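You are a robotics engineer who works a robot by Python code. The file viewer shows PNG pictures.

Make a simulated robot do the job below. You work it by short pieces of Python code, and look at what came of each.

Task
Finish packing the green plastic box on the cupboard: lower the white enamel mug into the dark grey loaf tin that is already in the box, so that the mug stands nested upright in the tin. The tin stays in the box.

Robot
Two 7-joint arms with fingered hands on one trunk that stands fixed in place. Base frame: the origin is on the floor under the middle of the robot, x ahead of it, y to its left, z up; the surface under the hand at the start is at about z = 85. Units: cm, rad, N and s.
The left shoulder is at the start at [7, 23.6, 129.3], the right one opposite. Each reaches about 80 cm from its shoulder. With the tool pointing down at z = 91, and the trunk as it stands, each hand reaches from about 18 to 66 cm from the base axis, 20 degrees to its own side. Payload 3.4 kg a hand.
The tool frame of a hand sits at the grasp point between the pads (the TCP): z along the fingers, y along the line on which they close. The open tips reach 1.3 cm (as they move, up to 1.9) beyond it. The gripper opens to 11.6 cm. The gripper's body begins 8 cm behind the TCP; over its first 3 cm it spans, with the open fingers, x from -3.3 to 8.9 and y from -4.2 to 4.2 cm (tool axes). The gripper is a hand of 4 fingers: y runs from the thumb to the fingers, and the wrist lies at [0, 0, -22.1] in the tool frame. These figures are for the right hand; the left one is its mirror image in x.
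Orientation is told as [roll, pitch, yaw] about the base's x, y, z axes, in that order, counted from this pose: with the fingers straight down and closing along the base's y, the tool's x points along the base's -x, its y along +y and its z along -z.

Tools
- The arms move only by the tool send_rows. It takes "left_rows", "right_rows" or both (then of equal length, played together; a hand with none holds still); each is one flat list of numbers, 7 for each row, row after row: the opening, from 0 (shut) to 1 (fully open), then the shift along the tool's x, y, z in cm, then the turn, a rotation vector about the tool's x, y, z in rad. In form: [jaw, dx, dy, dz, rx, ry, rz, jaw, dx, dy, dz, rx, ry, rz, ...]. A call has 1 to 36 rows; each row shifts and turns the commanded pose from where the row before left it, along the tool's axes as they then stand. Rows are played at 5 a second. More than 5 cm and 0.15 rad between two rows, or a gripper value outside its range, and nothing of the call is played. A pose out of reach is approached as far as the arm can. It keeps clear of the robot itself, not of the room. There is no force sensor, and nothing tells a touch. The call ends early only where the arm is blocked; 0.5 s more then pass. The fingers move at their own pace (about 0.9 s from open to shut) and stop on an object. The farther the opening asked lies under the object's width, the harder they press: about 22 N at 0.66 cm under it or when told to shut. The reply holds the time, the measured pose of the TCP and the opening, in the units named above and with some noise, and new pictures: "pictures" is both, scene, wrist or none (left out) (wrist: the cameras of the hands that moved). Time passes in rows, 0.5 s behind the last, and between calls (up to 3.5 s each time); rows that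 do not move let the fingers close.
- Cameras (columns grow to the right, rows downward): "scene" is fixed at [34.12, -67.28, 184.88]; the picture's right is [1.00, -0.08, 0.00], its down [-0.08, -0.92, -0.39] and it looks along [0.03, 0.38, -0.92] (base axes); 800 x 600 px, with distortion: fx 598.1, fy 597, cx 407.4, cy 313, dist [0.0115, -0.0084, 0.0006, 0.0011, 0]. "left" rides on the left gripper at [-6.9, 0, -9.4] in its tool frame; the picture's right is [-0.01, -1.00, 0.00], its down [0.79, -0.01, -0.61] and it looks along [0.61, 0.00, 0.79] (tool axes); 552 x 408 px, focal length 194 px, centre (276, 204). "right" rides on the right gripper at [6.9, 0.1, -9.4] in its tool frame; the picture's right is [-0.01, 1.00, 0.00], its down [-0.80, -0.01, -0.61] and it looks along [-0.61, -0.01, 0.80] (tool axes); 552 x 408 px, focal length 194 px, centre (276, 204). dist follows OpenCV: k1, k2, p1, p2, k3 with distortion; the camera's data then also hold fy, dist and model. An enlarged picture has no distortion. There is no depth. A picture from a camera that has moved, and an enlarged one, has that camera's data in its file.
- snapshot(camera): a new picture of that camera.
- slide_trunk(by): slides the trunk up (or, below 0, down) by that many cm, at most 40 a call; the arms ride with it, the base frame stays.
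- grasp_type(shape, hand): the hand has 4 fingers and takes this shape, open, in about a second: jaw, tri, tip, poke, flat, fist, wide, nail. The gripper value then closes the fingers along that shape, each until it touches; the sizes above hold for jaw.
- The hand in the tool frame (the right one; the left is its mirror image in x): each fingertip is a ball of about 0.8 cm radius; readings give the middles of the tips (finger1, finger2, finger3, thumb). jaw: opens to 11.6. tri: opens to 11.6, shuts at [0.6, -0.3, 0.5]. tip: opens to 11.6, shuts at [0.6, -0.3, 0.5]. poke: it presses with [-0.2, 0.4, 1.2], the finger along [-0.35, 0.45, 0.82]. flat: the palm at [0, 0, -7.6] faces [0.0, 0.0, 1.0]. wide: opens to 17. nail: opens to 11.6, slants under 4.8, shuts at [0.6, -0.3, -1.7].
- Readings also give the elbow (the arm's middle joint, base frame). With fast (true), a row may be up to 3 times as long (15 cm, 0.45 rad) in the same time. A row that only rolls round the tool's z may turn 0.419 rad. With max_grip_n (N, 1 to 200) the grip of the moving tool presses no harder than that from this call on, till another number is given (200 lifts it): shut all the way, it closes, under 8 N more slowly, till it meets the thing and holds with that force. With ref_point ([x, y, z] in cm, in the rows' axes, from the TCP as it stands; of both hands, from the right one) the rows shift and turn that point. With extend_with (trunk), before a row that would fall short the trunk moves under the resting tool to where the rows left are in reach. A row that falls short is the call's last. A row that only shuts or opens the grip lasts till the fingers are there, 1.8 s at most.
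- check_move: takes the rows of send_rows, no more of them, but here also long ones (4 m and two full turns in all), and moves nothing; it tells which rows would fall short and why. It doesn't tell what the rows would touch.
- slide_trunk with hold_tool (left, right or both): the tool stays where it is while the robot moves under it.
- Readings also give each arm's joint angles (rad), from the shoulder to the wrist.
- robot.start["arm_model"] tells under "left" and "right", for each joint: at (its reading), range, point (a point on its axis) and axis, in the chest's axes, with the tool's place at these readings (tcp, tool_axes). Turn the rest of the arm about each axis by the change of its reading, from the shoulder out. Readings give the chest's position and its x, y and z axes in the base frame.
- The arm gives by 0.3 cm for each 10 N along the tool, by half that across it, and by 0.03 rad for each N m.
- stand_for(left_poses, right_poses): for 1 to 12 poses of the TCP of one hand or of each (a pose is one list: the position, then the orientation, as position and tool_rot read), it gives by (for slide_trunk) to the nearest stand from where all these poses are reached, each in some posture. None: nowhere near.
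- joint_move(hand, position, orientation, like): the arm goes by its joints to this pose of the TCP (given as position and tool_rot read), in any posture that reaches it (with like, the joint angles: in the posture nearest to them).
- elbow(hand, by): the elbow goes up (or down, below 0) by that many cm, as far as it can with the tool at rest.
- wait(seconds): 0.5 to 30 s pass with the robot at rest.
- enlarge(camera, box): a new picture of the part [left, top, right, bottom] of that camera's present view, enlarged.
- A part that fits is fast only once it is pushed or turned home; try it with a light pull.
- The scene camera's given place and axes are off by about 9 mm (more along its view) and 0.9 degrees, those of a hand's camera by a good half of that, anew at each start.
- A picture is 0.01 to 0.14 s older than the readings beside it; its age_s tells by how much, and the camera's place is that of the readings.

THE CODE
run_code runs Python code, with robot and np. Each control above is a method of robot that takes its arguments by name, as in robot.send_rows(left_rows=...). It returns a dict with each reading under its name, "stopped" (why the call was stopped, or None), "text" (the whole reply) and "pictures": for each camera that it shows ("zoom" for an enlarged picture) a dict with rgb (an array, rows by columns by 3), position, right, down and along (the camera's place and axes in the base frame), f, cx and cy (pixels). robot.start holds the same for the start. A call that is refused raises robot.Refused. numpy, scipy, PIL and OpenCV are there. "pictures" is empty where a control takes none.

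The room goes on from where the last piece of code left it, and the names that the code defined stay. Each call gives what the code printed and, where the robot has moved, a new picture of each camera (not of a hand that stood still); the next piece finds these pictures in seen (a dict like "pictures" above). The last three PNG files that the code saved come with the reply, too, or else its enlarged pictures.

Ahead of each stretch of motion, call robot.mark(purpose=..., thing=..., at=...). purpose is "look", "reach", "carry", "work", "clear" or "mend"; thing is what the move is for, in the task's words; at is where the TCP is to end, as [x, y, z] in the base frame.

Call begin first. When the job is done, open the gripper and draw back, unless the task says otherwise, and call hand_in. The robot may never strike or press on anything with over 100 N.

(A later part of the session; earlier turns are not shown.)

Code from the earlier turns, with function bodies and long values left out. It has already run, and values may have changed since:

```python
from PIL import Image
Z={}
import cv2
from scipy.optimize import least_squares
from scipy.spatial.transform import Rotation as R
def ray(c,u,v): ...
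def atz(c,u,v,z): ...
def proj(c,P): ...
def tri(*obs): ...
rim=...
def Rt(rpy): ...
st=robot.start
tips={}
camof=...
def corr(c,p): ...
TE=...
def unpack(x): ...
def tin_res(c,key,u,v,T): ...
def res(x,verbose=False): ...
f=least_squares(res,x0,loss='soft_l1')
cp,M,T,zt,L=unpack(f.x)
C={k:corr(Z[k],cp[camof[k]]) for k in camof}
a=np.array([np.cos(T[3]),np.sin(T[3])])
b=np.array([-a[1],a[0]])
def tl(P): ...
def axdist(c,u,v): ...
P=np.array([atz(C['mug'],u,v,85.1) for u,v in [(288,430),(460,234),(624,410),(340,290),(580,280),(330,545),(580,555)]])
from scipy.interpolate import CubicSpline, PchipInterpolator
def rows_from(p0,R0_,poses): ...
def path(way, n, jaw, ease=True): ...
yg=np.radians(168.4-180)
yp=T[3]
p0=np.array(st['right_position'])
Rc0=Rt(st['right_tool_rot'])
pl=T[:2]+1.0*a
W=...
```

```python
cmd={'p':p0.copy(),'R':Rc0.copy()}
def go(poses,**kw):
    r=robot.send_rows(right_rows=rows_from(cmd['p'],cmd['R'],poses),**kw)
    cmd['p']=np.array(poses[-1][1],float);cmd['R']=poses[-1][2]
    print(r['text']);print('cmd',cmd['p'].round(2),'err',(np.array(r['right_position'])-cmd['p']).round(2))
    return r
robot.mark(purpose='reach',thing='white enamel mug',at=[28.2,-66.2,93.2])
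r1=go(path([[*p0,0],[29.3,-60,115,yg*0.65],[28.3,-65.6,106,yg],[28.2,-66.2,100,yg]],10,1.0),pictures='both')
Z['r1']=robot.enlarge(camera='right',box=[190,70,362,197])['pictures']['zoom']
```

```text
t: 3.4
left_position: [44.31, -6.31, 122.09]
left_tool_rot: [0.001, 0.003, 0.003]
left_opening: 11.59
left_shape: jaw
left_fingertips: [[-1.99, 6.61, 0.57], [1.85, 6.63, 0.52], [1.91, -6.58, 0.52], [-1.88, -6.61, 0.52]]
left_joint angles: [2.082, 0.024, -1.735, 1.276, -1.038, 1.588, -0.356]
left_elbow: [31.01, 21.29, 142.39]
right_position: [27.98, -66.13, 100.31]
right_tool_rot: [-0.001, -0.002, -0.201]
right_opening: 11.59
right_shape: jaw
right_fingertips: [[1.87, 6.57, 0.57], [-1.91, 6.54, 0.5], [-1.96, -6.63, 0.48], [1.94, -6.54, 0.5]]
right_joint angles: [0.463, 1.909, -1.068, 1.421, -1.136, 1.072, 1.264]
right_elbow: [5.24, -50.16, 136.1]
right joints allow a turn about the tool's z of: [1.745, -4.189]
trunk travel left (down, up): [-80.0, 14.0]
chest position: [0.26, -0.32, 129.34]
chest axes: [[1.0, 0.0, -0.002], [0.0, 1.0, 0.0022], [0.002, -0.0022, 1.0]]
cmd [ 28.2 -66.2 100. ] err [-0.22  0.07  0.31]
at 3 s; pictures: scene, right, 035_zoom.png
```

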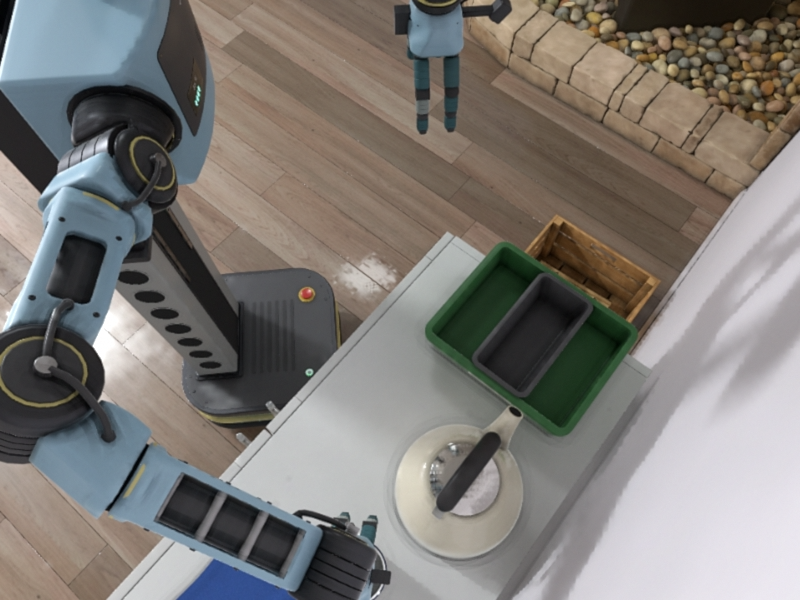

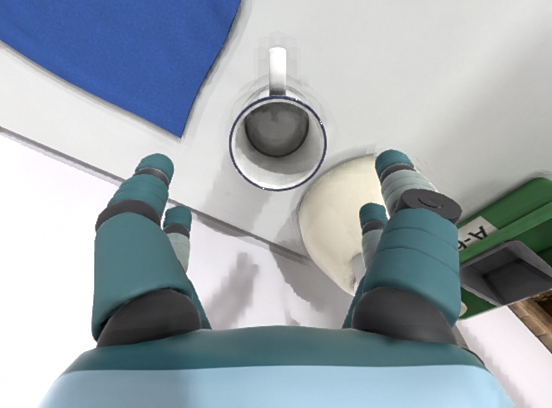

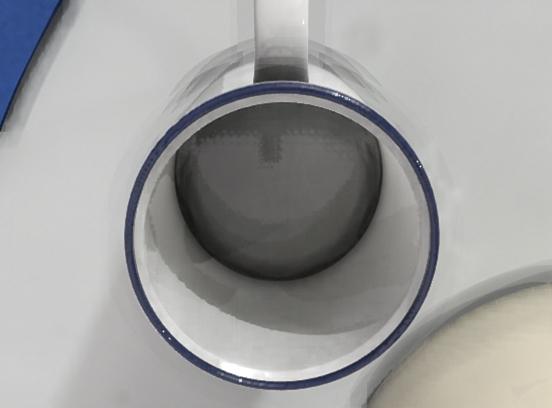

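```python
def bluepts(c,cen,rad,n=90,span=0.18):
    # dark-blue ridge along radial lines round a predicted circle
    from scipy.ndimage import map_coordinates as mc
    im=c['rgb'].astype(float);B=im[...,2]-(im[...,0]+im[...,1])/2;out=[]
    for th in np.linspace(0,2*np.pi,n,endpoint=False):
        rr=rad*np.linspace(1-span,1+span,120)
        uv=proj(c,np.c_[cen[0]+rr*np.cos(th),cen[1]+rr*np.sin(th),cen[2]+0*rr])
        if uv.min()<1 or uv[:,0].max()>im.shape[1]-2 or uv[:,1].max()>im.shape[0]-2: continue
        v=mc(B,[uv[:,1],uv[:,0]],order=1)
        if v.max()<16: continue
        w=np.clip(v-v.max()*0.6,0,None);out.append((uv*w[:,None]).sum(0)/w.sum())
    return np.array(out)
def fitrim(c,pts,x0,rad):
    f=least_squares(lambda p:[np.hypot(*(atz(c,u,v,p[2])[:2]-p[:2]))-rad for u,v in pts],x0,loss='soft_l1',f_scale=.05)
    return f.x.round(2),np.std(f.fun).round(3)
print({k:v for k,v in Z['r1'].items() if k!='rgb'})
for nm,c in [('raw',Z['r1']),('corr',corr(Z['r1'],cp['r']))]:
    pts=bluepts(c,M[:3],M[3]);print(nm,len(pts),fitrim(c,pts,M[:3],4.32))
r=robot.snapshot(camera='right');print(r['text'])
# fingertip symmetry in the hand camera
for nm,c in [('raw',r1['pictures']['right']),('corr',corr(r1['pictures']['right'],cp['r']))]:
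    tp=np.array(r1['right_position'])+np.array(r1['right_fingertips'])@Rt(r1['right_tool_rot']).T
    print(nm,proj(c,tp).round(1))
```

```text
{'position': array([ 21.24, -64.68, 109.81]), 'right': array([2.089e-01, 9.779e-01, 8.000e-04]), 'down': array([ 0.7765, -0.1664,  0.6078]), 'along': array([ 0.5946, -0.1264, -0.7941]), 'f': 621.6, 'cx': 276.0, 'cy': 430.3, 'age_s': 0.036}
raw 79 (array([ 27.99, -65.94,  92.77]), np.float64(0.011))
corr 90 (array([ 28.23, -65.84,  93.21]), np.float64(0.011))
taken
raw [[390.8 165.6]
 [371.5 216.6]
 [179.7 218.9]
 [160.  167.2]]
corr [[386.2 158.2]
 [368.2 209.6]
 [179.5 212.9]
 [160.  160.9]]
at 3 s; pictures: none, as the robot has not moved
```

```python
Z['r1b']=robot.enlarge(camera='right',box=[440,170,552,320])['pictures']['zoom']
Z['r1c']=robot.enlarge(camera='right',box=[130,30,330,178])['pictures']['zoom']
for k in ['r1','r1b','r1c']: camof[k]='r'
C={k:corr(Z[k],cp[camof[k]]) for k in camof}
rim['r1']=[tuple(p) for p in bluepts(C['r1'],[28.23,-65.84,93.2],4.32,n=24)]
rim['mug']=[tuple(p) for p in bluepts(C['mug'],M[:3],4.32,n=24)]
rim['rmug']=[tuple(p) for p in bluepts(C['rmug'],M[:3],4.32,n=24,span=.1)]
print({k:len(v) for k,v in rim.items()})
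# centres of the distal links in the right camera against the read tips
for k,(u,v),i in [('rtips',(211,130),0),('rtips',(127,325),1),('rtips2',(348,338),2),('rtips2',(253,147),3)]:
    print(k,i,(u,v),proj(Z[k],tips['right'][i]).round(0),proj(C[k],tips['right'][i]).round(0))
f=least_squares(res,f.x,loss='soft_l1')
cp,M,T,zt,L=unpack(f.x);sd=np.sqrt(np.diag(np.linalg.inv(f.jac.T@f.jac)))
print(cp,'\nmug',M,sd[18:22],'\ntin',T,sd[22:29],'\nzt',zt,sd[29],f.cost)
```

```text
{'mug': 18, 'rmug': 24, 'lmug': 9, 'r1': 24}
rtips 0 (211, 130) [[202. 144.]] [[184. 114.]]
rtips 1 (127, 325) [[123. 348.]] [[110. 320.]]
rtips2 2 (348, 338) [[363. 356.]] [[362. 331.]]
rtips2 3 (253, 147) [[284. 148.]] [[284. 122.]]
{'s': array([0.14151766, 0.16115194, 0.76400655, 0.02056945, 0.01837416,
       0.00974345]), 'r': array([ 0.04976967,  0.44993053, -0.04411118, -0.00120803,  0.00536566,
        0.00789487]), 'l': array([ 1.36782575e-01, -9.80985081e-02, -1.68683483e-01,  5.03780565e-03,
       -1.72185949e-05, -6.63397746e-03])} 
mug [ 28.30100865 -65.83017312  93.27481      4.27689336] [0.13517152 0.15453127 0.27696836 0.02249385] 
tin [ 60.15394383 -31.99844997  91.71969812   0.78620147  10.16662011
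   4.6692752    0.80356213] [0.16543532 0.18699124 0.26029912 0.00483927 0.06186055 0.04069885
 0.04510846] 
zt 85.08316665472164 0.2962577011393294 17.818704037974555
at 3 s; pictures: 038_zoom.png, 039_zoom.png
```

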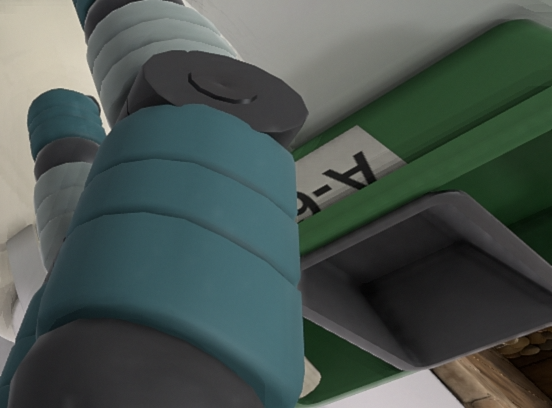

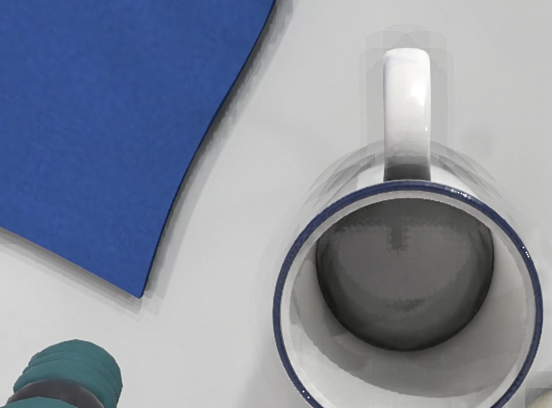

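```python
off=np.array(r1['right_position'])-cmd['p']
g=np.array([28.3,-65.83,93.4])
robot.mark(purpose='reach',thing='white enamel mug',at=g.tolist())
q=g-off
r2=go(path([[*cmd['p'],yg],[q[0],q[1],96,yg],[*q,yg]],4,[1.0,0.92]),pictures='wrist')
Z['r2']=robot.enlarge(camera='right',box=[146,100,406,292])['pictures']['zoom']
camof['r2']='r';c=corr(Z['r2'],cp['r'])
pts=bluepts(c,M[:3],M[3]);print(len(pts),fitrim(c,pts,M[:3],M[3]))
```

```text
t: 4.7
left_position: [44.32, -6.31, 122.1]
left_tool_rot: [0.001, 0.003, 0.003]
left_opening: 11.59
left_shape: jaw
left_fingertips: [[-1.99, 6.61, 0.57], [1.85, 6.63, 0.52], [1.91, -6.58, 0.52], [-1.88, -6.61, 0.52]]
left_joint angles: [2.082, 0.026, -1.735, 1.278, -1.038, 1.587, -0.356]
left_elbow: [31.07, 21.51, 142.29]
right_position: [28.38, -65.75, 93.17]
right_tool_rot: [0.0, 0.0, -0.201]
right_opening: 10.79
right_shape: jaw
right_fingertips: [[1.91, 5.72, 0.61], [-1.93, 5.67, 0.66], [-1.86, -5.68, 0.56], [1.88, -5.8, 0.57]]
right_joint angles: [0.403, 1.759, -1.114, 1.335, -1.175, 0.949, 1.271]
right_elbow: [7.26, -51.35, 132.32]
right joints allow a turn about the tool's z of: [1.745, -4.189]
trunk travel left (down, up): [-80.0, 14.0]
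chest position: [0.28, -0.33, 129.34]
chest axes: [[1.0, 0.0, -0.0021], [0.0, 1.0, 0.0023], [0.0021, -0.0023, 1.0]]
cmd [ 28.52 -65.9   93.09] err [-0.14  0.15  0.08]
82 (array([ 28.18, -65.84,  93.19]), np.float64(0.071))
at 5 s; pictures: scene, right, 041_zoom.png
```

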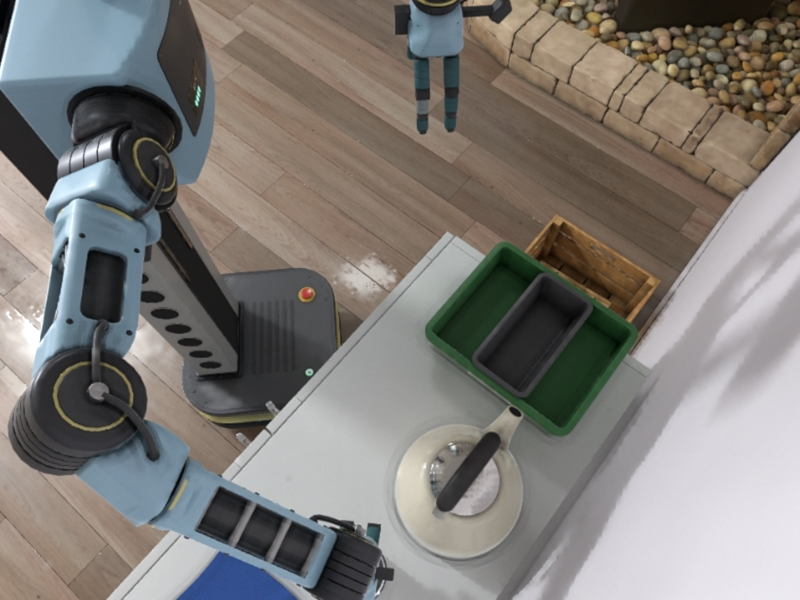

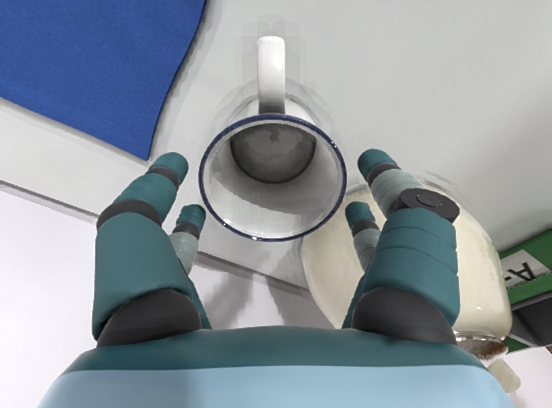

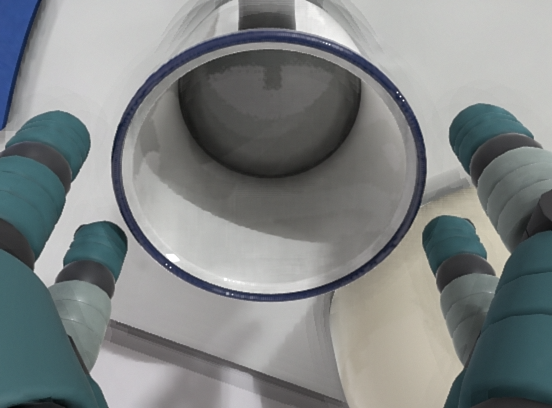

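```python
r3=go([(0.55,cmd['p'],cmd['R'])],pictures='wrist')
Z['r3']=robot.enlarge(camera='right',box=[146,100,406,292])['pictures']['zoom']
camof['r3']='r';c=corr(Z['r3'],cp['r'])
pts=bluepts(c,M[:3],M[3],span=.1);print(len(pts),fitrim(c,pts,M[:3],M[3]))
```

```text
t: 6.1
left_position: [44.27, -6.43, 122.03]
left_tool_rot: [0.001, 0.003, 0.003]
left_opening: 11.59
left_shape: jaw
left_fingertips: [[-1.99, 6.61, 0.57], [1.85, 6.63, 0.52], [1.91, -6.58, 0.52], [-1.88, -6.61, 0.52]]
left_joint angles: [2.082, 0.026, -1.735, 1.278, -1.038, 1.587, -0.356]
left_elbow: [31.07, 21.51, 142.29]
right_position: [28.4, -65.71, 93.0]
right_tool_rot: [0.0, -0.002, -0.201]
right_opening: 7.2
right_shape: jaw
right_fingertips: [[1.87, 4.46, 0.52], [-1.93, 4.17, 0.53], [-1.85, -4.25, 0.43], [1.89, -4.25, 0.53]]
right_joint angles: [0.403, 1.758, -1.115, 1.337, -1.175, 0.948, 1.271]
right_elbow: [7.26, -51.35, 132.32]
right joints allow a turn about the tool's z of: [1.745, -4.189]
trunk travel left (down, up): [-80.0, 14.0]
chest position: [0.29, -0.36, 129.34]
chest axes: [[1.0, 0.0, -0.0022], [0.0, 1.0, 0.0026], [0.0022, -0.0026, 1.0]]
cmd [ 28.52 -65.9   93.09] err [-0.12  0.19 -0.09]
73 (array([ 28.34, -65.69,  93.27]), np.float64(0.086))
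at 6 s; pictures: scene, right, 044_zoom.png
```

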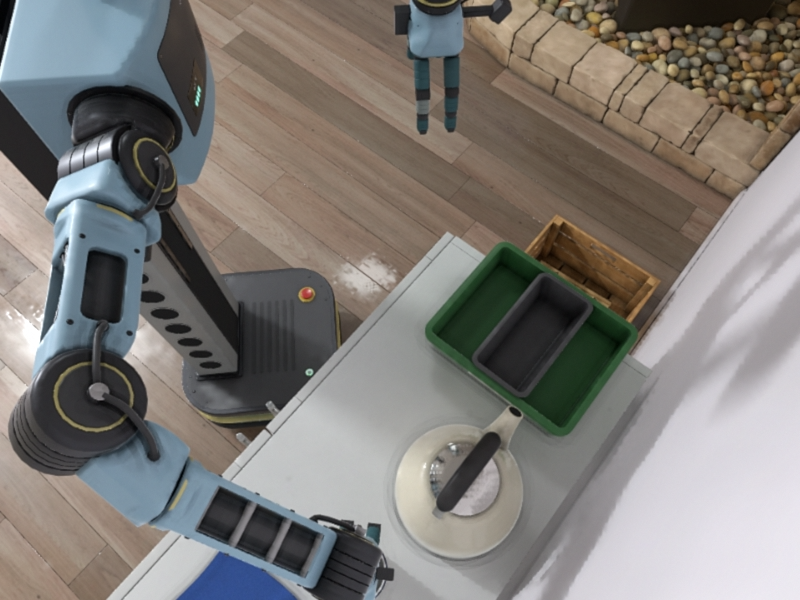

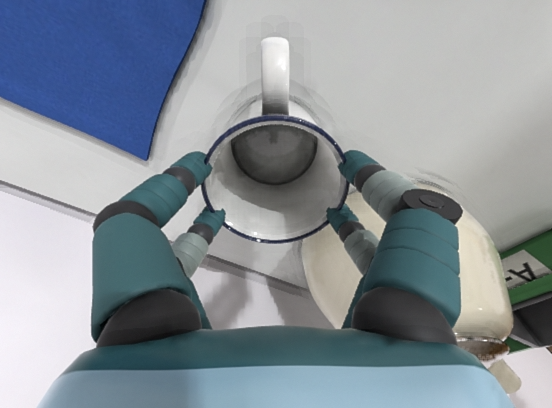

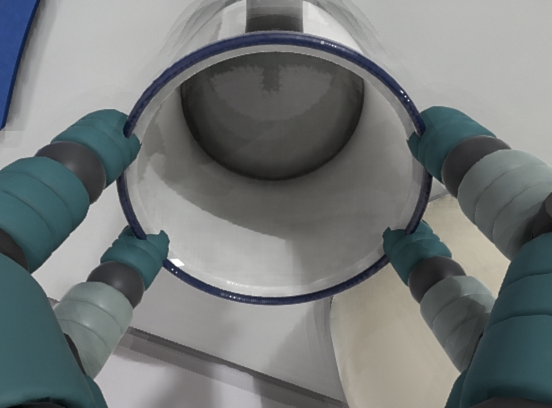

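```python
a=np.array([np.cos(T[3]),np.sin(T[3])]);b=np.array([-a[1],a[0]]);yp=T[3]
def tw(A,B,z): return [*(T[:2]+A*a+B*b),z]
robot.mark(purpose='carry',thing='white enamel mug',at=[float(v) for v in tw(1.0,0,93.6)])
q=cmd['p']+[0,0,6]
r4=go(path([[*cmd['p'],yg],[*q,yg]],4,0.55),pictures='wrist')
Z['r4']=robot.enlarge(camera='right',box=[146,20,406,292])['pictures']['zoom']
camof['r4']='r';c=corr(Z['r4'],cp['r'])
pts=bluepts(c,np.array(r4['right_position'])+[0,0,.2],M[3],span=.1);print(len(pts),fitrim(c,pts,M[:3]+[0,0,6],M[3]))
```

```text
t: 7.3
left_position: [44.25, -6.44, 122.04]
left_tool_rot: [0.001, 0.003, 0.003]
left_opening: 11.59
left_shape: jaw
left_fingertips: [[-1.99, 6.61, 0.57], [1.85, 6.63, 0.52], [1.91, -6.58, 0.52], [-1.88, -6.61, 0.52]]
left_joint angles: [2.084, 0.024, -1.733, 1.274, -1.038, 1.59, -0.356]
left_elbow: [31.21, 21.42, 142.22]
right_position: [28.32, -65.9, 99.17]
right_tool_rot: [-0.001, -0.002, -0.201]
right_opening: 7.15
right_shape: jaw
right_fingertips: [[1.87, 4.46, 0.52], [-1.93, 4.17, 0.53], [-1.85, -4.25, 0.43], [1.89, -4.25, 0.53]]
right_joint angles: [0.483, 1.883, -1.086, 1.417, -1.162, 1.065, 1.281]
right_elbow: [5.45, -50.33, 135.04]
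right joints allow a turn about the tool's z of: [1.745, -4.189]
trunk travel left (down, up): [-80.0, 14.0]
chest position: [0.26, -0.34, 129.31]
chest axes: [[1.0, 0.0, -0.002], [0.0, 1.0, 0.0025], [0.002, -0.0025, 1.0]]
cmd [ 28.52 -65.9   99.09] err [-0.2  -0.    0.08]
69 (array([ 28.2 , -65.85,  99.31]), np.float64(0.081))
at 7 s; pictures: scene, right, 047_zoom.png
```

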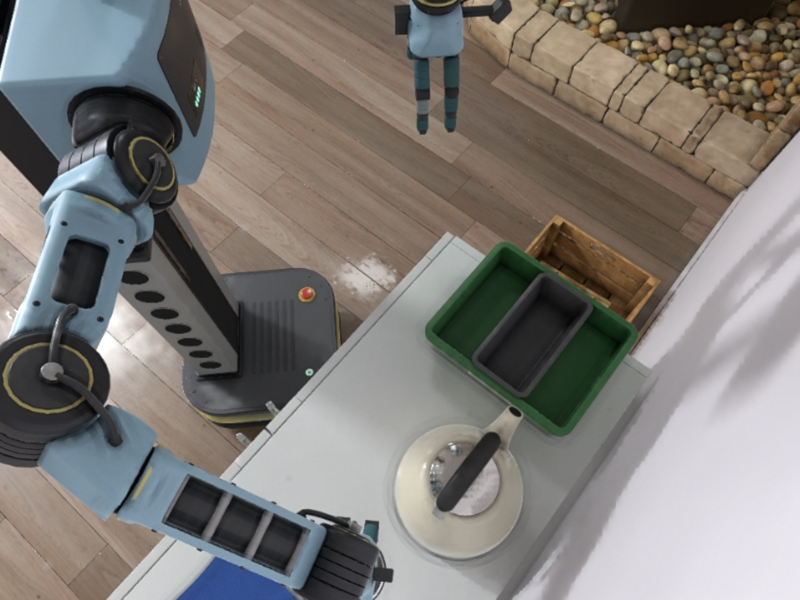

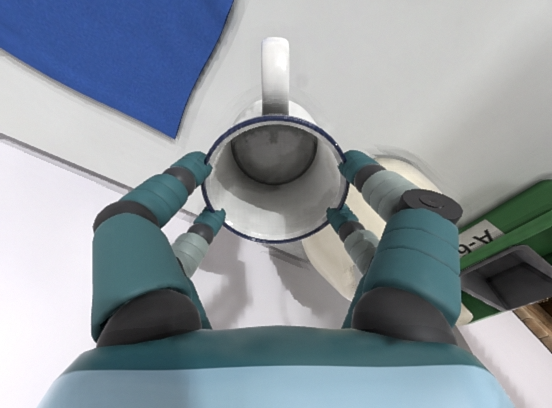

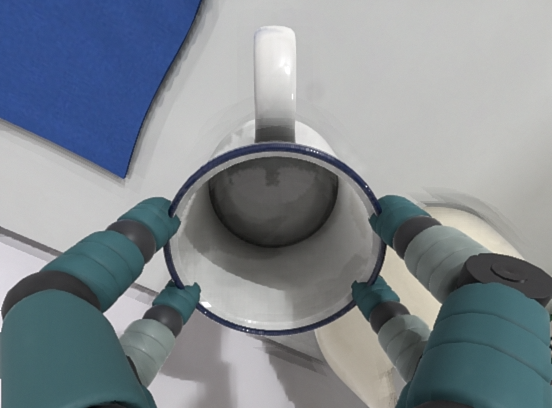

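```python
way=[[*cmd['p'],yg],[*tw(-44.5,2.5,104.5),yg+0.1],[*tw(-38,8,107.5),yg+0.28],[*tw(-28,10,108),yg+0.5],[*tw(-13,7,107.5),yg+0.8],[*tw(-2.5,1.7,105.5),yp-0.02],[*tw(1.0,0,102.5),yp]]
P=path(way,22,0.55)
rows=rows_from(cmd['p'],cmd['R'],P);print(np.round(np.linalg.norm(np.array(rows).reshape(-1,7)[:,1:4],axis=1),1))
chk=robot.check_move(right_rows=rows);print(chk['text'])
if 'every row is in reach' in chk['text']:
    r5=go(P,pictures='both')
    Z['r5']=robot.enlarge(camera='right',box=[146,10,406,260])['pictures']['zoom']
    Z['s5']=robot.enlarge(camera='scene',box=[420,200,680,420])['pictures']['zoom']
```

```text
[1.3 1.7 2.  2.1 2.5 3.  3.1 3.1 3.5 3.6 3.4 3.6 3.6 3.4 3.2 3.1 3.  2.6
 2.2 1.9 1.7 1.2]
every row is in reach
right fingertips at the last pose, as now bent (base frame): [[56.3, -29.4, 102.1], [59.1, -26.8, 102.1], [65.0, -32.8, 102.1], [62.4, -35.5, 102.1]]
t: 12.4
left_position: [44.26, -6.45, 122.03]
left_tool_rot: [0.001, 0.003, 0.003]
left_opening: 11.59
left_shape: jaw
left_fingertips: [[-1.99, 6.61, 0.57], [1.85, 6.63, 0.52], [1.91, -6.58, 0.52], [-1.88, -6.61, 0.52]]
left_joint angles: [2.086, 0.021, -1.733, 1.279, -1.038, 1.588, -0.351]
left_elbow: [31.14, 21.49, 142.38]
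right_position: [60.81, -30.94, 102.55]
right_tool_rot: [0.006, -0.003, 0.789]
right_opening: 7.02
right_shape: jaw
right_fingertips: [[1.87, 4.46, 0.52], [-1.93, 4.17, 0.53], [-1.94, -4.07, 0.5], [1.89, -4.25, 0.53]]
right_joint angles: [1.203, 0.552, -0.937, 0.937, -2.079, 1.71, 1.031]
right_elbow: [30.56, -36.1, 122.14]
right joints allow a turn about the tool's z of: [2.094, -4.014]
trunk travel left (down, up): [-80.0, 14.0]
chest position: [0.48, -0.13, 129.33]
chest axes: [[1.0, 0.0, -0.0035], [0.0, 1.0, 0.0014], [0.0035, -0.0014, 1.0]]
cmd [ 60.86 -31.29 102.5 ] err [-0.05  0.35  0.05]
at 12 s; pictures: scene, right, 051_zoom.png, 052_zoom.png
```

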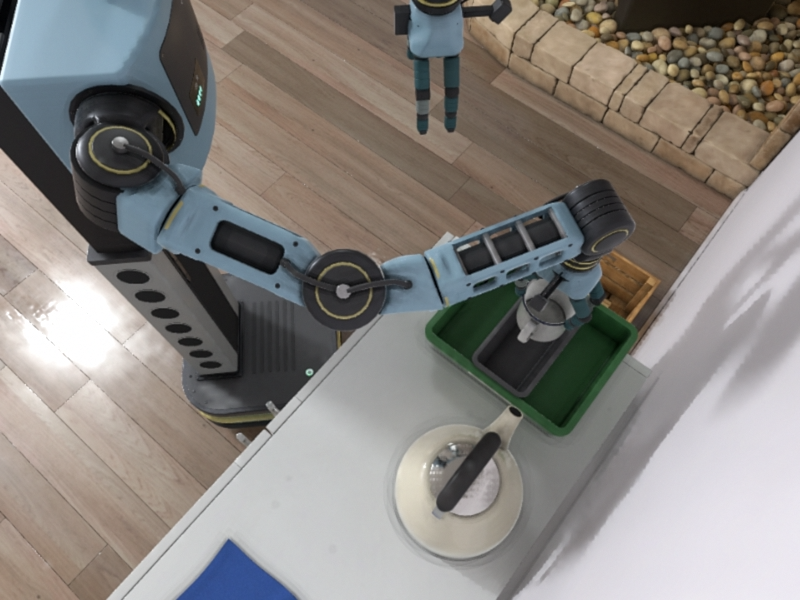

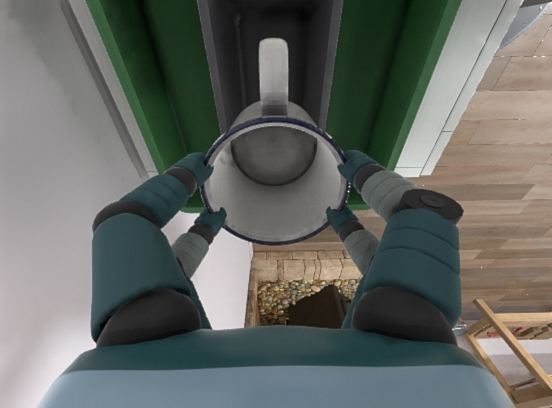

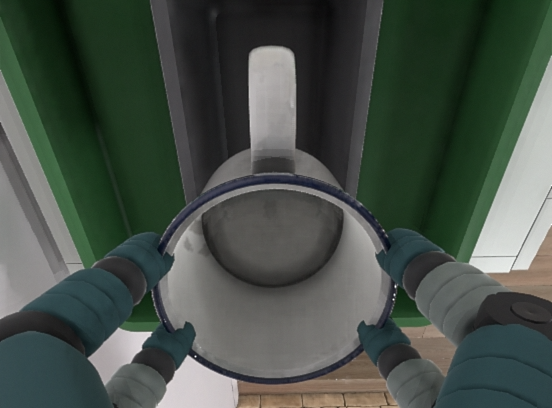

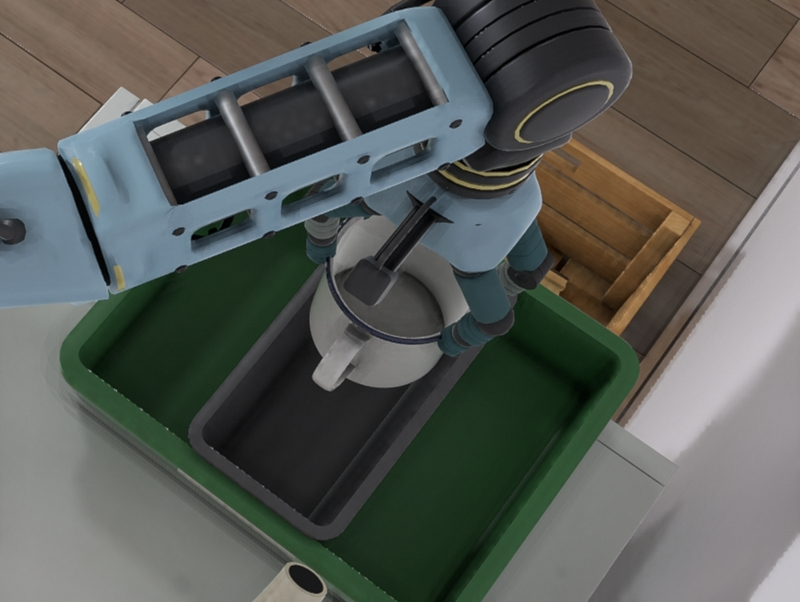

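```python
Z['r5b']=robot.enlarge(camera='right',box=[186,0,366,135])['pictures']['zoom']
camof['r5']='r';camof['r5b']='r';camof['s5']='s'
c=corr(Z['r5'],cp['r'])
def tl(P): d=np.array(P[:2])-T[:2];return np.round([d@a,d@b,P[2]],2)
print('tcp',tl(r5['right_position']))
pts=bluepts(c,np.array(r5['right_position'])+[0,0,.1],M[3],span=.1);m,e=fitrim(c,pts,np.array(r5['right_position']),M[3]);print('rim',len(pts),tl(m),e)
for nm,pp in {'oR':[(150,3),(168,100),(186,200)],'iR':[(167,3),(182,100),(198,192)],'iL':[(367,3),(356,100),(346,188)],'oL':[(383,3),(370,100),(357,197)]}.items():
    print(nm,[tl(atz(c,u,v,T[2])) for u,v in pp])
P=np.array([atz(c,u,v,94.8) for u,v in [(202,222),(215,258),(245,281),(272,286),(300,281),(330,257),(343,218)]])
ff=least_squares(lambda p:np.hypot(P[:,0]-p[0],P[:,1]-p[1])-p[2],[*P[:,:2].mean(0),4]);print('floor',tl([*ff.x[:2],94.8]),ff.x[2])
print('handle',tl(atz(c,272,47,100)))
im=Z['r5b']['rgb'].astype(float);Image.fromarray((255*(im/255)**0.6).astype('uint8')).resize((1104,816)).save('t.png')
```

```text
tcp [  1.21   0.28 102.55]
rim 28 [  1.28   0.28 102.8 ] 0.02
oR [array([-8.03, -5.27, 91.72]), array([-4.32, -5.25, 91.72]), array([ 0.93, -5.26, 91.72])]
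iR [array([-8.02, -4.49, 91.72]), array([-4.31, -4.51, 91.72]), array([ 0.45, -4.42, 91.72])]
iL [array([-7.94,  4.8 , 91.72]), array([-4.2 ,  4.83, 91.72]), array([ 0.35,  4.85, 91.72])]
oL [array([-7.93,  5.55, 91.72]), array([-4.19,  5.58, 91.72]), array([ 0.91,  5.62, 91.72])]
floor [ 1.56  0.22 94.8 ] 3.997356654831839
handle [ -5.99   0.31 100.  ]
at 12 s; pictures: t.png
```

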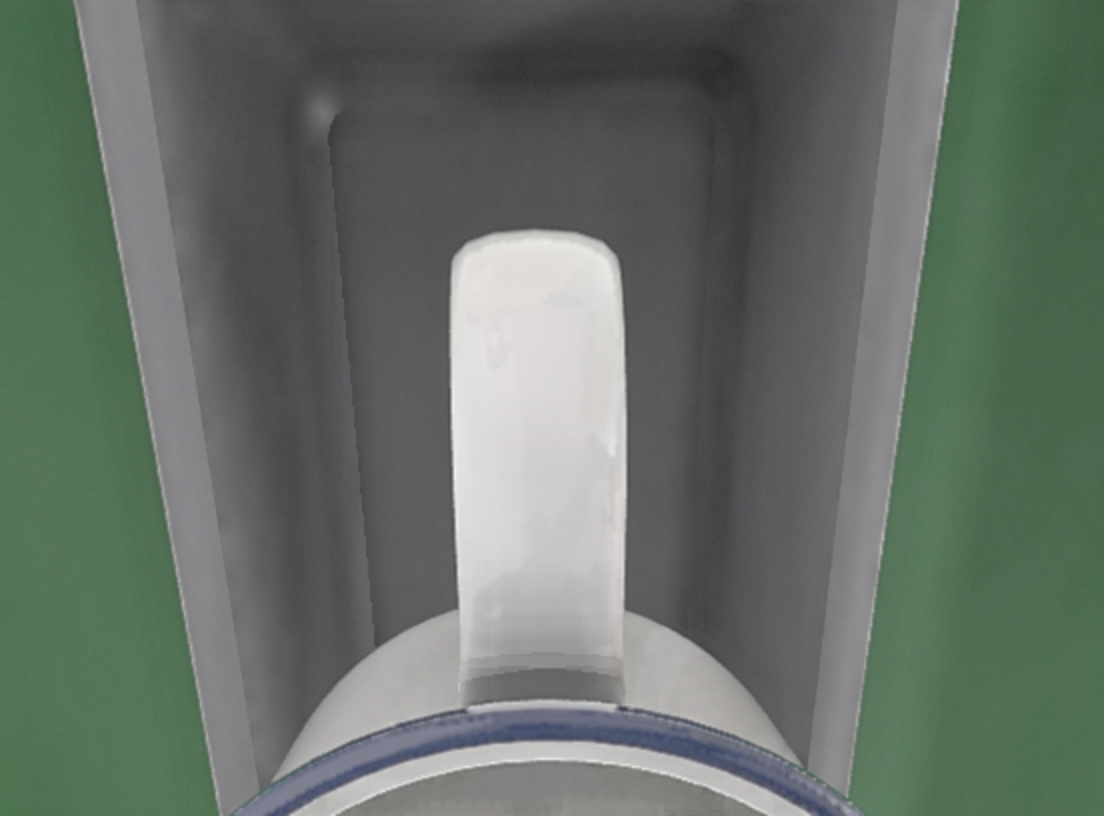

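```python
q=cmd['p']+[*(-0.08*b),0];q[2]=94.3
robot.mark(purpose='carry',thing='white enamel mug',at=[60.9,-31.0,93.6])
r6=go(path([[*cmd['p'],yp],[q[0],q[1],100.5,yp],[*q,yp]],8,0.55),pictures='both')
Z['r6']=robot.enlarge(camera='right',box=[146,10,406,260])['pictures']['zoom']
Z['s6']=robot.enlarge(camera='scene',box=[450,260,630,400])['pictures']['zoom']
c=corr(Z['r6'],cp['r']);print('tcp',tl(r6['right_position']))
pts=bluepts(c,np.array(r6['right_position'])+[0,0,.1],M[3],span=.1);m,e=fitrim(c,pts,np.array(r6['right_position']),M[3]);print('rim',len(pts),tl(m),e)
```

```text
t: 14.7
left_position: [44.05, -6.19, 121.99]
left_tool_rot: [0.0, 0.002, 0.003]
left_opening: 11.59
left_shape: jaw
left_fingertips: [[-1.99, 6.61, 0.57], [1.85, 6.63, 0.52], [1.91, -6.58, 0.52], [-1.88, -6.61, 0.52]]
left_joint angles: [2.08, 0.017, -1.737, 1.267, -1.038, 1.588, -0.358]
left_elbow: [30.71, 21.24, 142.1]
right_position: [60.82, -31.04, 95.37]
right_tool_rot: [-0.002, -0.008, 0.789]
right_opening: 6.62
right_shape: jaw
right_fingertips: [[1.93, 4.11, 0.48], [-1.86, 4.0, 0.43], [-1.94, -4.07, 0.5], [1.91, -4.21, 0.42]]
right_joint angles: [1.122, 0.496, -0.974, 0.799, -2.1, 1.536, 0.974]
right_elbow: [30.33, -34.68, 119.88]
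right joints allow a turn about the tool's z of: [2.094, -4.014]
trunk travel left (down, up): [-80.0, 14.0]
chest position: [0.07, 0.14, 129.33]
chest axes: [[1.0, 0.0, -0.0001], [0.0, 1.0, -0.0006], [0.0001, 0.0006, 1.0]]
cmd [ 60.92 -31.35  94.3 ] err [-0.1   0.31  1.07]
tcp [ 1.15  0.21 95.37]
rim 42 [ 1.27  0.23 96.16] 0.145
at 15 s; pictures: scene, right, 056_zoom.png, 057_zoom.png
```

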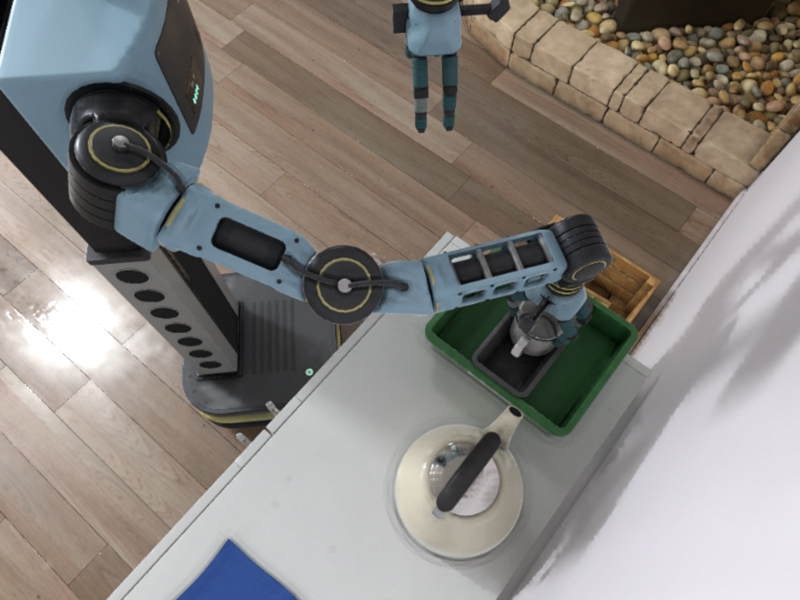

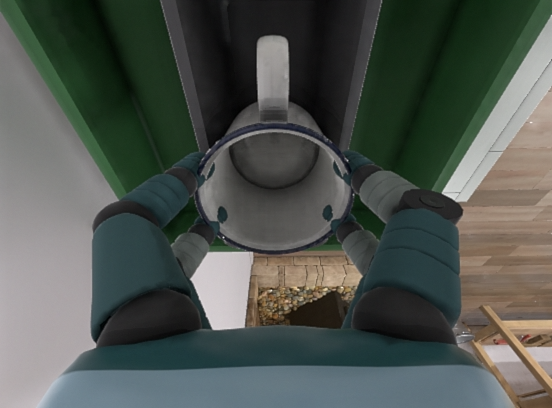

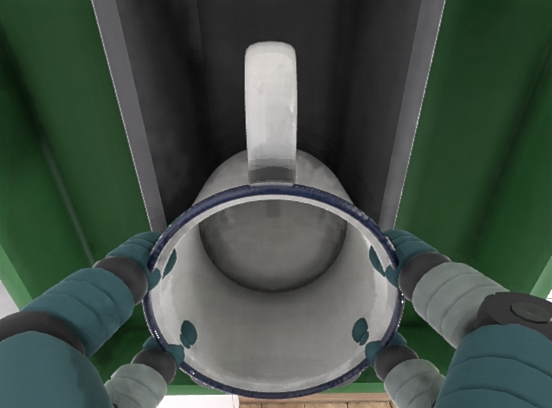

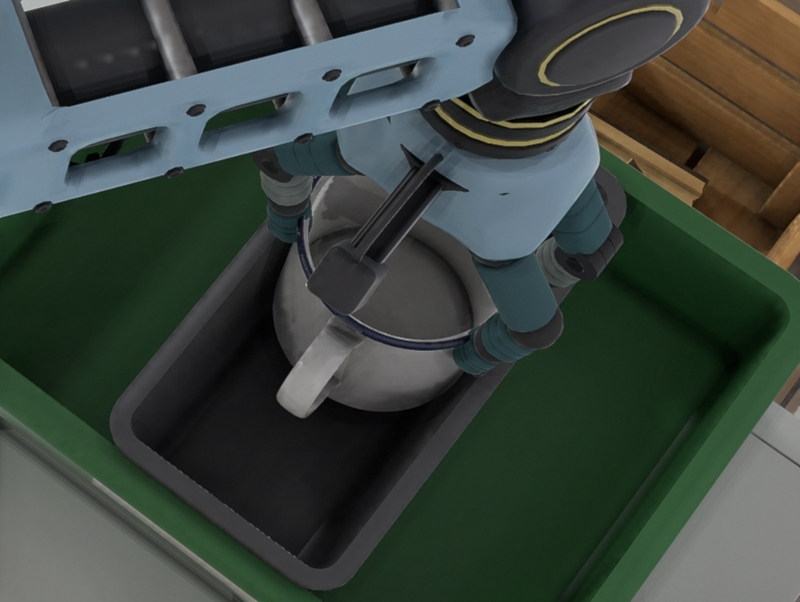

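```python
def bright(c,name,g=0.55,s=2):
    im=c['rgb'].astype(float);Image.fromarray((255*(im/255)**g).astype('uint8')).resize((int(im.shape[1]*s),int(im.shape[0]*s)),Image.LANCZOS).save(name)
Z['r6b']=robot.enlarge(camera='right',box=[176,0,376,148])['pictures']['zoom']
Z['s6b']=robot.enlarge(camera='scene',box=[465,300,598,400])['pictures']['zoom']
Z['l6']=robot.enlarge(camera='left',box=[400,0,552,112])['pictures']['zoom']
bright(Z['r6b'],'a.png');bright(Z['s6b'],'b.png',s=1.5);bright(Z['l6'],'c.png')
c=corr(Z['r6'],cp['r'])
rp=[(272,188),(220,197),(325,197),(180,222),(366,222),(146,300),(401,300),(160,345),(200,381),(272,395),(345,381),(386,345)]
m,e=fitrim(c,rp,[61,-31,96],M[3]);print('rim',tl(m),e)
for nm,pp in {'oR':[(92,3),(120,115),(148,228)],'iR':[(116,3),(140,115),(164,228)],'iL':[(421,3),(401,115),(381,228)],'oL':[(444,3),(420,115),(396,228)]}.items():
    print(nm,[tl(atz(c,u,v,T[2])) for u,v in pp])
c=corr(Z['r5b'],cp['r'])
for z in [85.3,86.3,87.3]:
    print(z,[tl(atz(c,u/2,v/2,z)) for u,v in [(332,135),(372,630),(712,130),(690,620),(520,105),(290,120),(748,120),(520,60)]])
    cc=corr(Z['tin'],cp['s']);print('   s',[tl(atz(cc,u,v,z)) for u,v in [(330,565),(430,428),(540,290)]])
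    cc=corr(Z['rtin'],cp['r']);print('   r0',[tl(atz(cc,u,v,z)) for u,v in [(130,130),(280,260)]])
```

```text
rim [ 1.1   0.21 96.82] 0.066
oR [array([-7.26, -5.2 , 91.72]), array([-4.36, -5.26, 91.72]), array([-0.11, -5.35, 91.72])]
iR [array([-7.25, -4.47, 91.72]), array([-4.35, -4.53, 91.72]), array([-0.1 , -4.64, 91.72])]
iL [array([-7.16,  4.87, 91.72]), array([-4.25,  4.93, 91.72]), array([3.000e-02, 5.040e+00, 9.172e+01])]
oL [array([-7.16,  5.58, 91.72]), array([-4.25,  5.63, 91.72]), array([3.000e-02, 5.710e+00, 9.172e+01])]
85.3 [array([-8.06, -3.06, 85.3 ]), array([-0.53, -3.17, 85.3 ]), array([-8.06,  3.35, 85.3 ]), array([-0.63,  3.43, 85.3 ]), array([-8.4 ,  0.12, 85.3 ]), array([-8.25, -3.74, 85.3 ]), array([-8.18,  3.94, 85.3 ]), array([-8.93,  0.13, 85.3 ])]
   s [array([-7.55, -3.38, 85.3 ]), array([-0.61, -3.21, 85.3 ]), array([ 6.94, -3.31, 85.3 ])]
   r0 [array([-5.82, -3.78, 85.3 ]), array([ 7.25, -3.79, 85.3 ])]
86.3 [array([-7.96, -2.93, 86.3 ]), array([-0.71, -3.04, 86.3 ]), array([-7.96,  3.23, 86.3 ]), array([-0.8 ,  3.31, 86.3 ]), array([-8.28,  0.12, 86.3 ]), array([-8.14, -3.59, 86.3 ]), array([-8.07,  3.81, 86.3 ]), array([-8.8 ,  0.14, 86.3 ])]
   s [array([-7.91, -3.41, 86.3 ]), array([-1.04, -3.24, 86.3 ]), array([ 6.43, -3.34, 86.3 ])]
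   r0 [array([-6.46, -3.4 , 86.3 ]), array([ 6.33, -3.41, 86.3 ])]
87.3 [array([-7.86, -2.81, 87.3 ]), array([-0.89, -2.92, 87.3 ]), array([-7.86,  3.12, 87.3 ]), array([-0.98,  3.19, 87.3 ]), array([-8.17,  0.13, 87.3 ]), array([-8.04, -3.44, 87.3 ]), array([-7.97,  3.67, 87.3 ]), array([-8.67,  0.14, 87.3 ])]
   s [array([-8.27, -3.44, 87.3 ]), array([-1.47, -3.27, 87.3 ]), array([ 5.93, -3.38, 87.3 ])]
   r0 [array([-7.1 , -3.02, 87.3 ]), array([ 5.41, -3.02, 87.3 ])]
at 15 s; pictures: a.png, b.png, c.png
```

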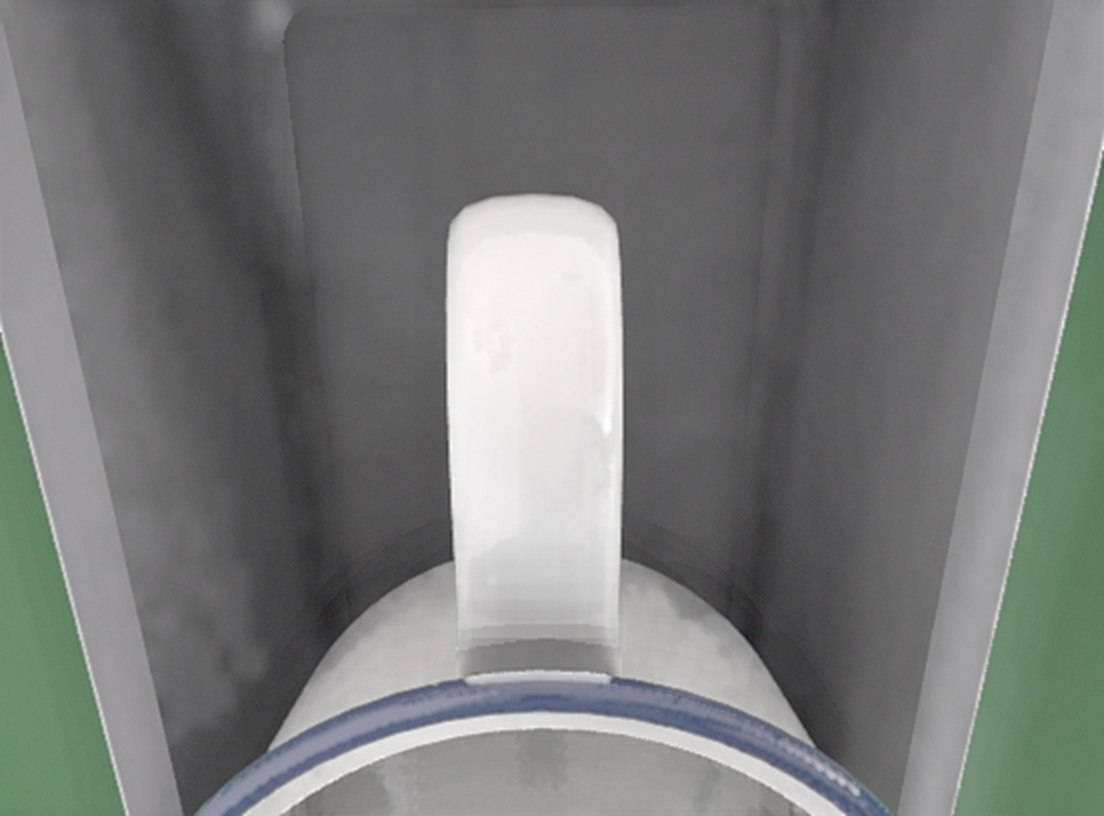

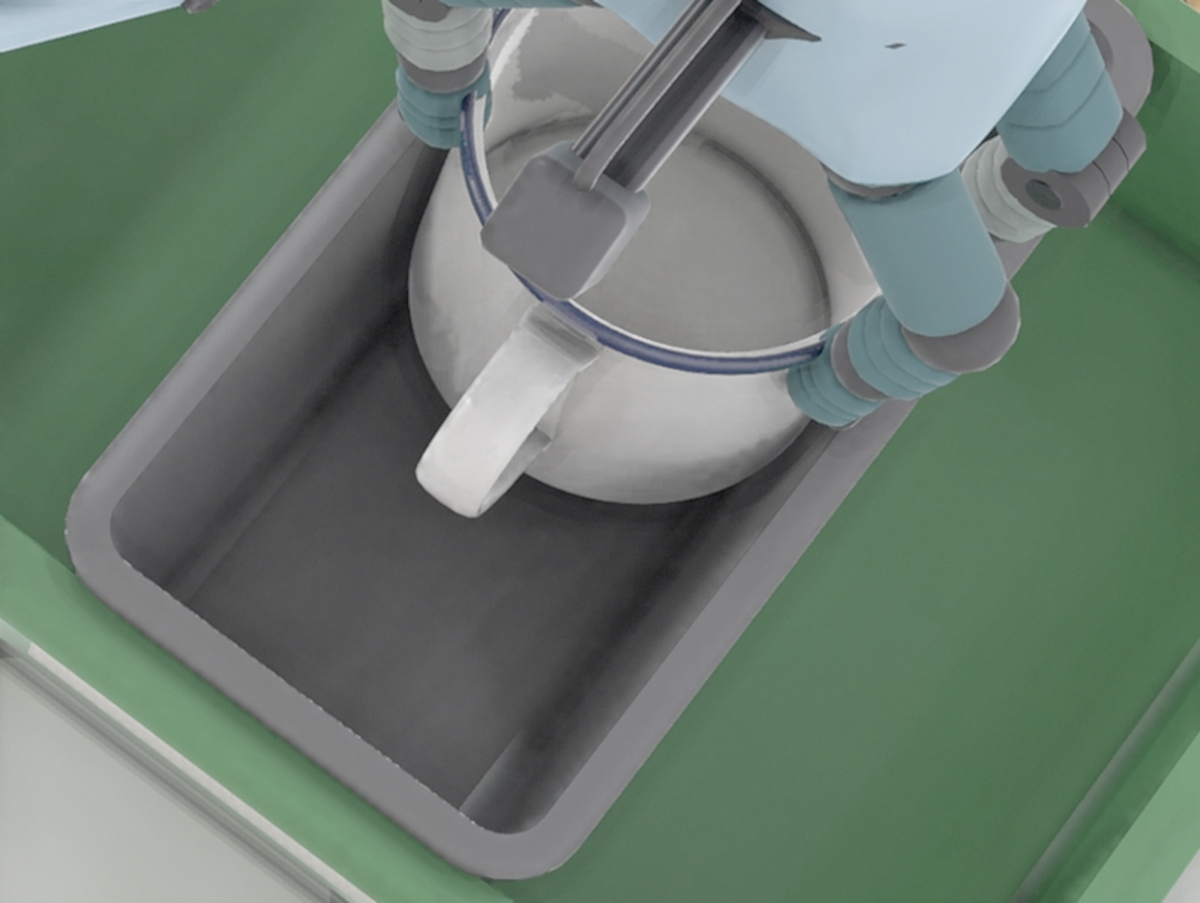

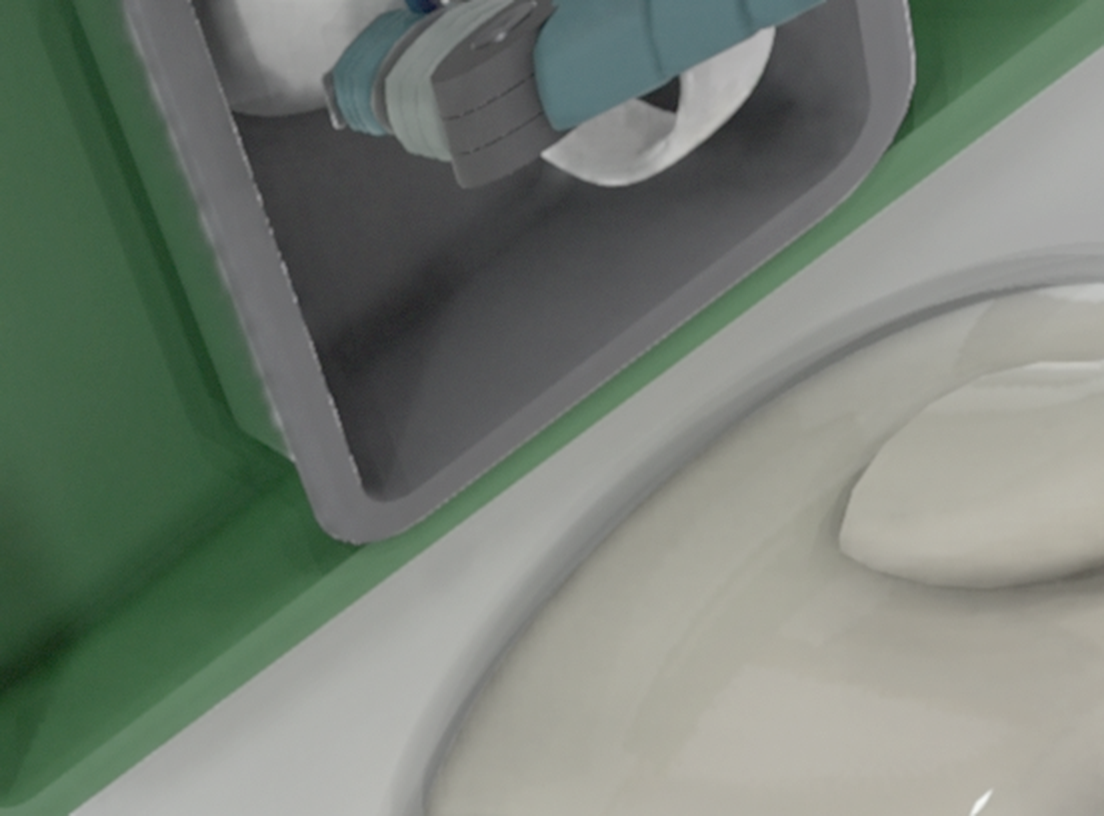

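```python
for k in ['r6','r6b']: camof[k]='r'
for k in ['s6','s6b']: camof[k]='s'
camof['l6']='l'
TE['r5']={'oR':[(150,3),(168,100),(186,200)],'iR':[(167,3),(182,100),(198,192)],'iL':[(367,3),(356,100),(346,188)],'oL':[(383,3),(370,100),(357,197)]}
TE['r5b']={'oR':[(38,3),(73,200),(109,400)],'iR':[(68,3),(98,200),(128,385)],'iL':[(448,3),(426,200),(405,375)],'oL':[(479,3),(451,200),(424,395)]}
TE['r6']={'oR':[(92,3),(120,115),(148,228)],'iR':[(116,3),(140,115),(164,228)],'iL':[(421,3),(401,115),(381,228)],'oL':[(444,3),(420,115),(396,228)]}
TE['r6b']={'oR':[(1,168),(63,403)],'iR':[(3,20),(47,200),(92,403)],'iL':[(525,3),(488,200),(451,403)],'oL':[(550,80),(476,403)]}
f=least_squares(res,f.x,loss='soft_l1')
cp,M,T,zt,L=unpack(f.x);sd=np.sqrt(np.diag(np.linalg.inv(f.jac.T@f.jac)))
print(cp,'\nmug',M,sd[18:22],'\ntin',T,sd[22:29],'\nzt',zt,sd[29],f.cost)
C={k:corr(Z[k],cp[camof[k]]) for k in camof}
a=np.array([np.cos(T[3]),np.sin(T[3])]);b=np.array([-a[1],a[0]])
for k in ['r5','r5b','r6','r6b']:
    print(k,{key:np.round([tin_res(C[k],key,u,v,T) for u,v in pts],2).tolist() for key,pts in TE[k].items()})
print('floor corner R',tl(tri((C['r5b'],166,62),(C['r6b'],143,14))[0]),'L',tl(tri((C['r5b'],355,58),(C['r6b'],388,12))[0]))
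for z in [85.5,86,86.5,87,87.5,88]:
    print(z,'r5',[tl(atz(C['r5b'],u/2,v/2,z))[:2] for u,v in [(330,150),(712,140)]],'r6',[tl(atz(C['r6b'],u/2,v/2,z))[:2] for u,v in [(286,50),(778,50)]],'s',tl(atz(C['s6b'],463/1.5,808/1.5,z))[:2],'r0',tl(atz(C['rtin'],130,130,z))[:2])
print('mug rim r6',fitrim(C['r6'],rp,[61,-31,96],M[3]))
sp=[(u/1.5,v/1.5) for u,v in [(466,120),(478,190),(590,326),(660,355),(740,366),(810,352),(497,20)]]
for z in [95,96,97]:
    P=np.array([atz(C['s6b'],u,v,z) for u,v in sp]);ff=least_squares(lambda p:np.hypot(P[:,0]-p[0],P[:,1]-p[1])-M[3],[61,-31]);print('scene rim',z,tl([*ff.x,z]))
```

```text
{'s': array([0.34704329, 0.22349436, 0.68872678, 0.0210011 , 0.01512565,
       0.00961805]), 'r': array([-0.06157332,  0.45544473, -0.09396995,  0.00081244,  0.00743612,
        0.00737388]), 'l': array([ 0.16230969, -0.04970446, -0.14020865,  0.00256213,  0.00025959,
       -0.0081534 ])} 
mug [ 28.22941884 -65.88576291  93.28563716   4.27907526] [0.11985842 0.14349286 0.27304337 0.02216853] 
tin [ 60.02778703 -31.99042576  91.70396068   0.78793128  10.17305778
   4.6792719    0.77469376] [0.12672882 0.1906943  0.25219973 0.00430494 0.05859958 0.0345901
 0.03295204] 
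zt 85.1065133355179 0.2946980739350791 21.676826752849983
r5 {'oR': [0.0, -0.02, -0.01], 'iR': [-0.01, 0.01, -0.08], 'iL': [-0.03, -0.01, 0.01], 'oL': [-0.05, -0.03, 0.01]}
r5b {'oR': [-0.03, -0.01, -0.01], 'iR': [0.02, 0.05, 0.04], 'iL': [-0.04, -0.01, -0.02], 'oL': [-0.05, -0.06, -0.06]}
r6 {'oR': [-0.05, 0.0, 0.09], 'iR': [-0.01, 0.05, 0.15], 'iL': [0.03, 0.1, 0.2], 'oL': [-0.03, 0.02, 0.1]}
r6b {'oR': [-0.06, -0.06], 'iR': [-0.02, -0.07, -0.04], 'iL': [0.0, 0.02, 0.09], 'oL': [-0.01, -0.03]}
floor corner R [-8.09 -3.   86.75] L [-7.95  2.85 87.93]
85.5 r5 [array([-7.86, -3.26]), array([-7.92,  3.18])] r6 [array([-8.11, -3.2 ]), array([-8.05,  3.28])] s [-7.84 -3.27] r0 [-5.96 -3.69]
86 r5 [array([-7.81, -3.19]), array([-7.87,  3.12])] r6 [array([-8.04, -3.12]), array([-7.99,  3.2 ])] s [-8.02 -3.29] r0 [-6.28 -3.5 ]
86.5 r5 [array([-7.76, -3.13]), array([-7.82,  3.06])] r6 [array([-7.98, -3.04]), array([-7.92,  3.12])] s [-8.2 -3.3] r0 [-6.6  -3.31]
87 r5 [array([-7.71, -3.07]), array([-7.77,  3.  ])] r6 [array([-7.91, -2.95]), array([-7.86,  3.04])] s [-8.38 -3.32] r0 [-6.92 -3.12]
87.5 r5 [array([-7.67, -3.01]), array([-7.72,  2.94])] r6 [array([-7.85, -2.87]), array([-7.8 ,  2.96])] s [-8.56 -3.34] r0 [-7.24 -2.93]
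88 r5 [array([-7.62, -2.95]), array([-7.68,  2.89])] r6 [array([-7.79, -2.78]), array([-7.73,  2.88])] s [-8.74 -3.36] r0 [-7.56 -2.74]
mug rim r6 (array([ 60.81, -31.16,  96.84]), np.float64(0.066))
scene rim 95 [ 1.74  0.2  95.  ]
scene rim 96 [ 1.3   0.11 96.  ]
scene rim 97 [8.6e-01 2.0e-02 9.7e+01]
at 15 s; pictures: none, as the robot has not moved
```

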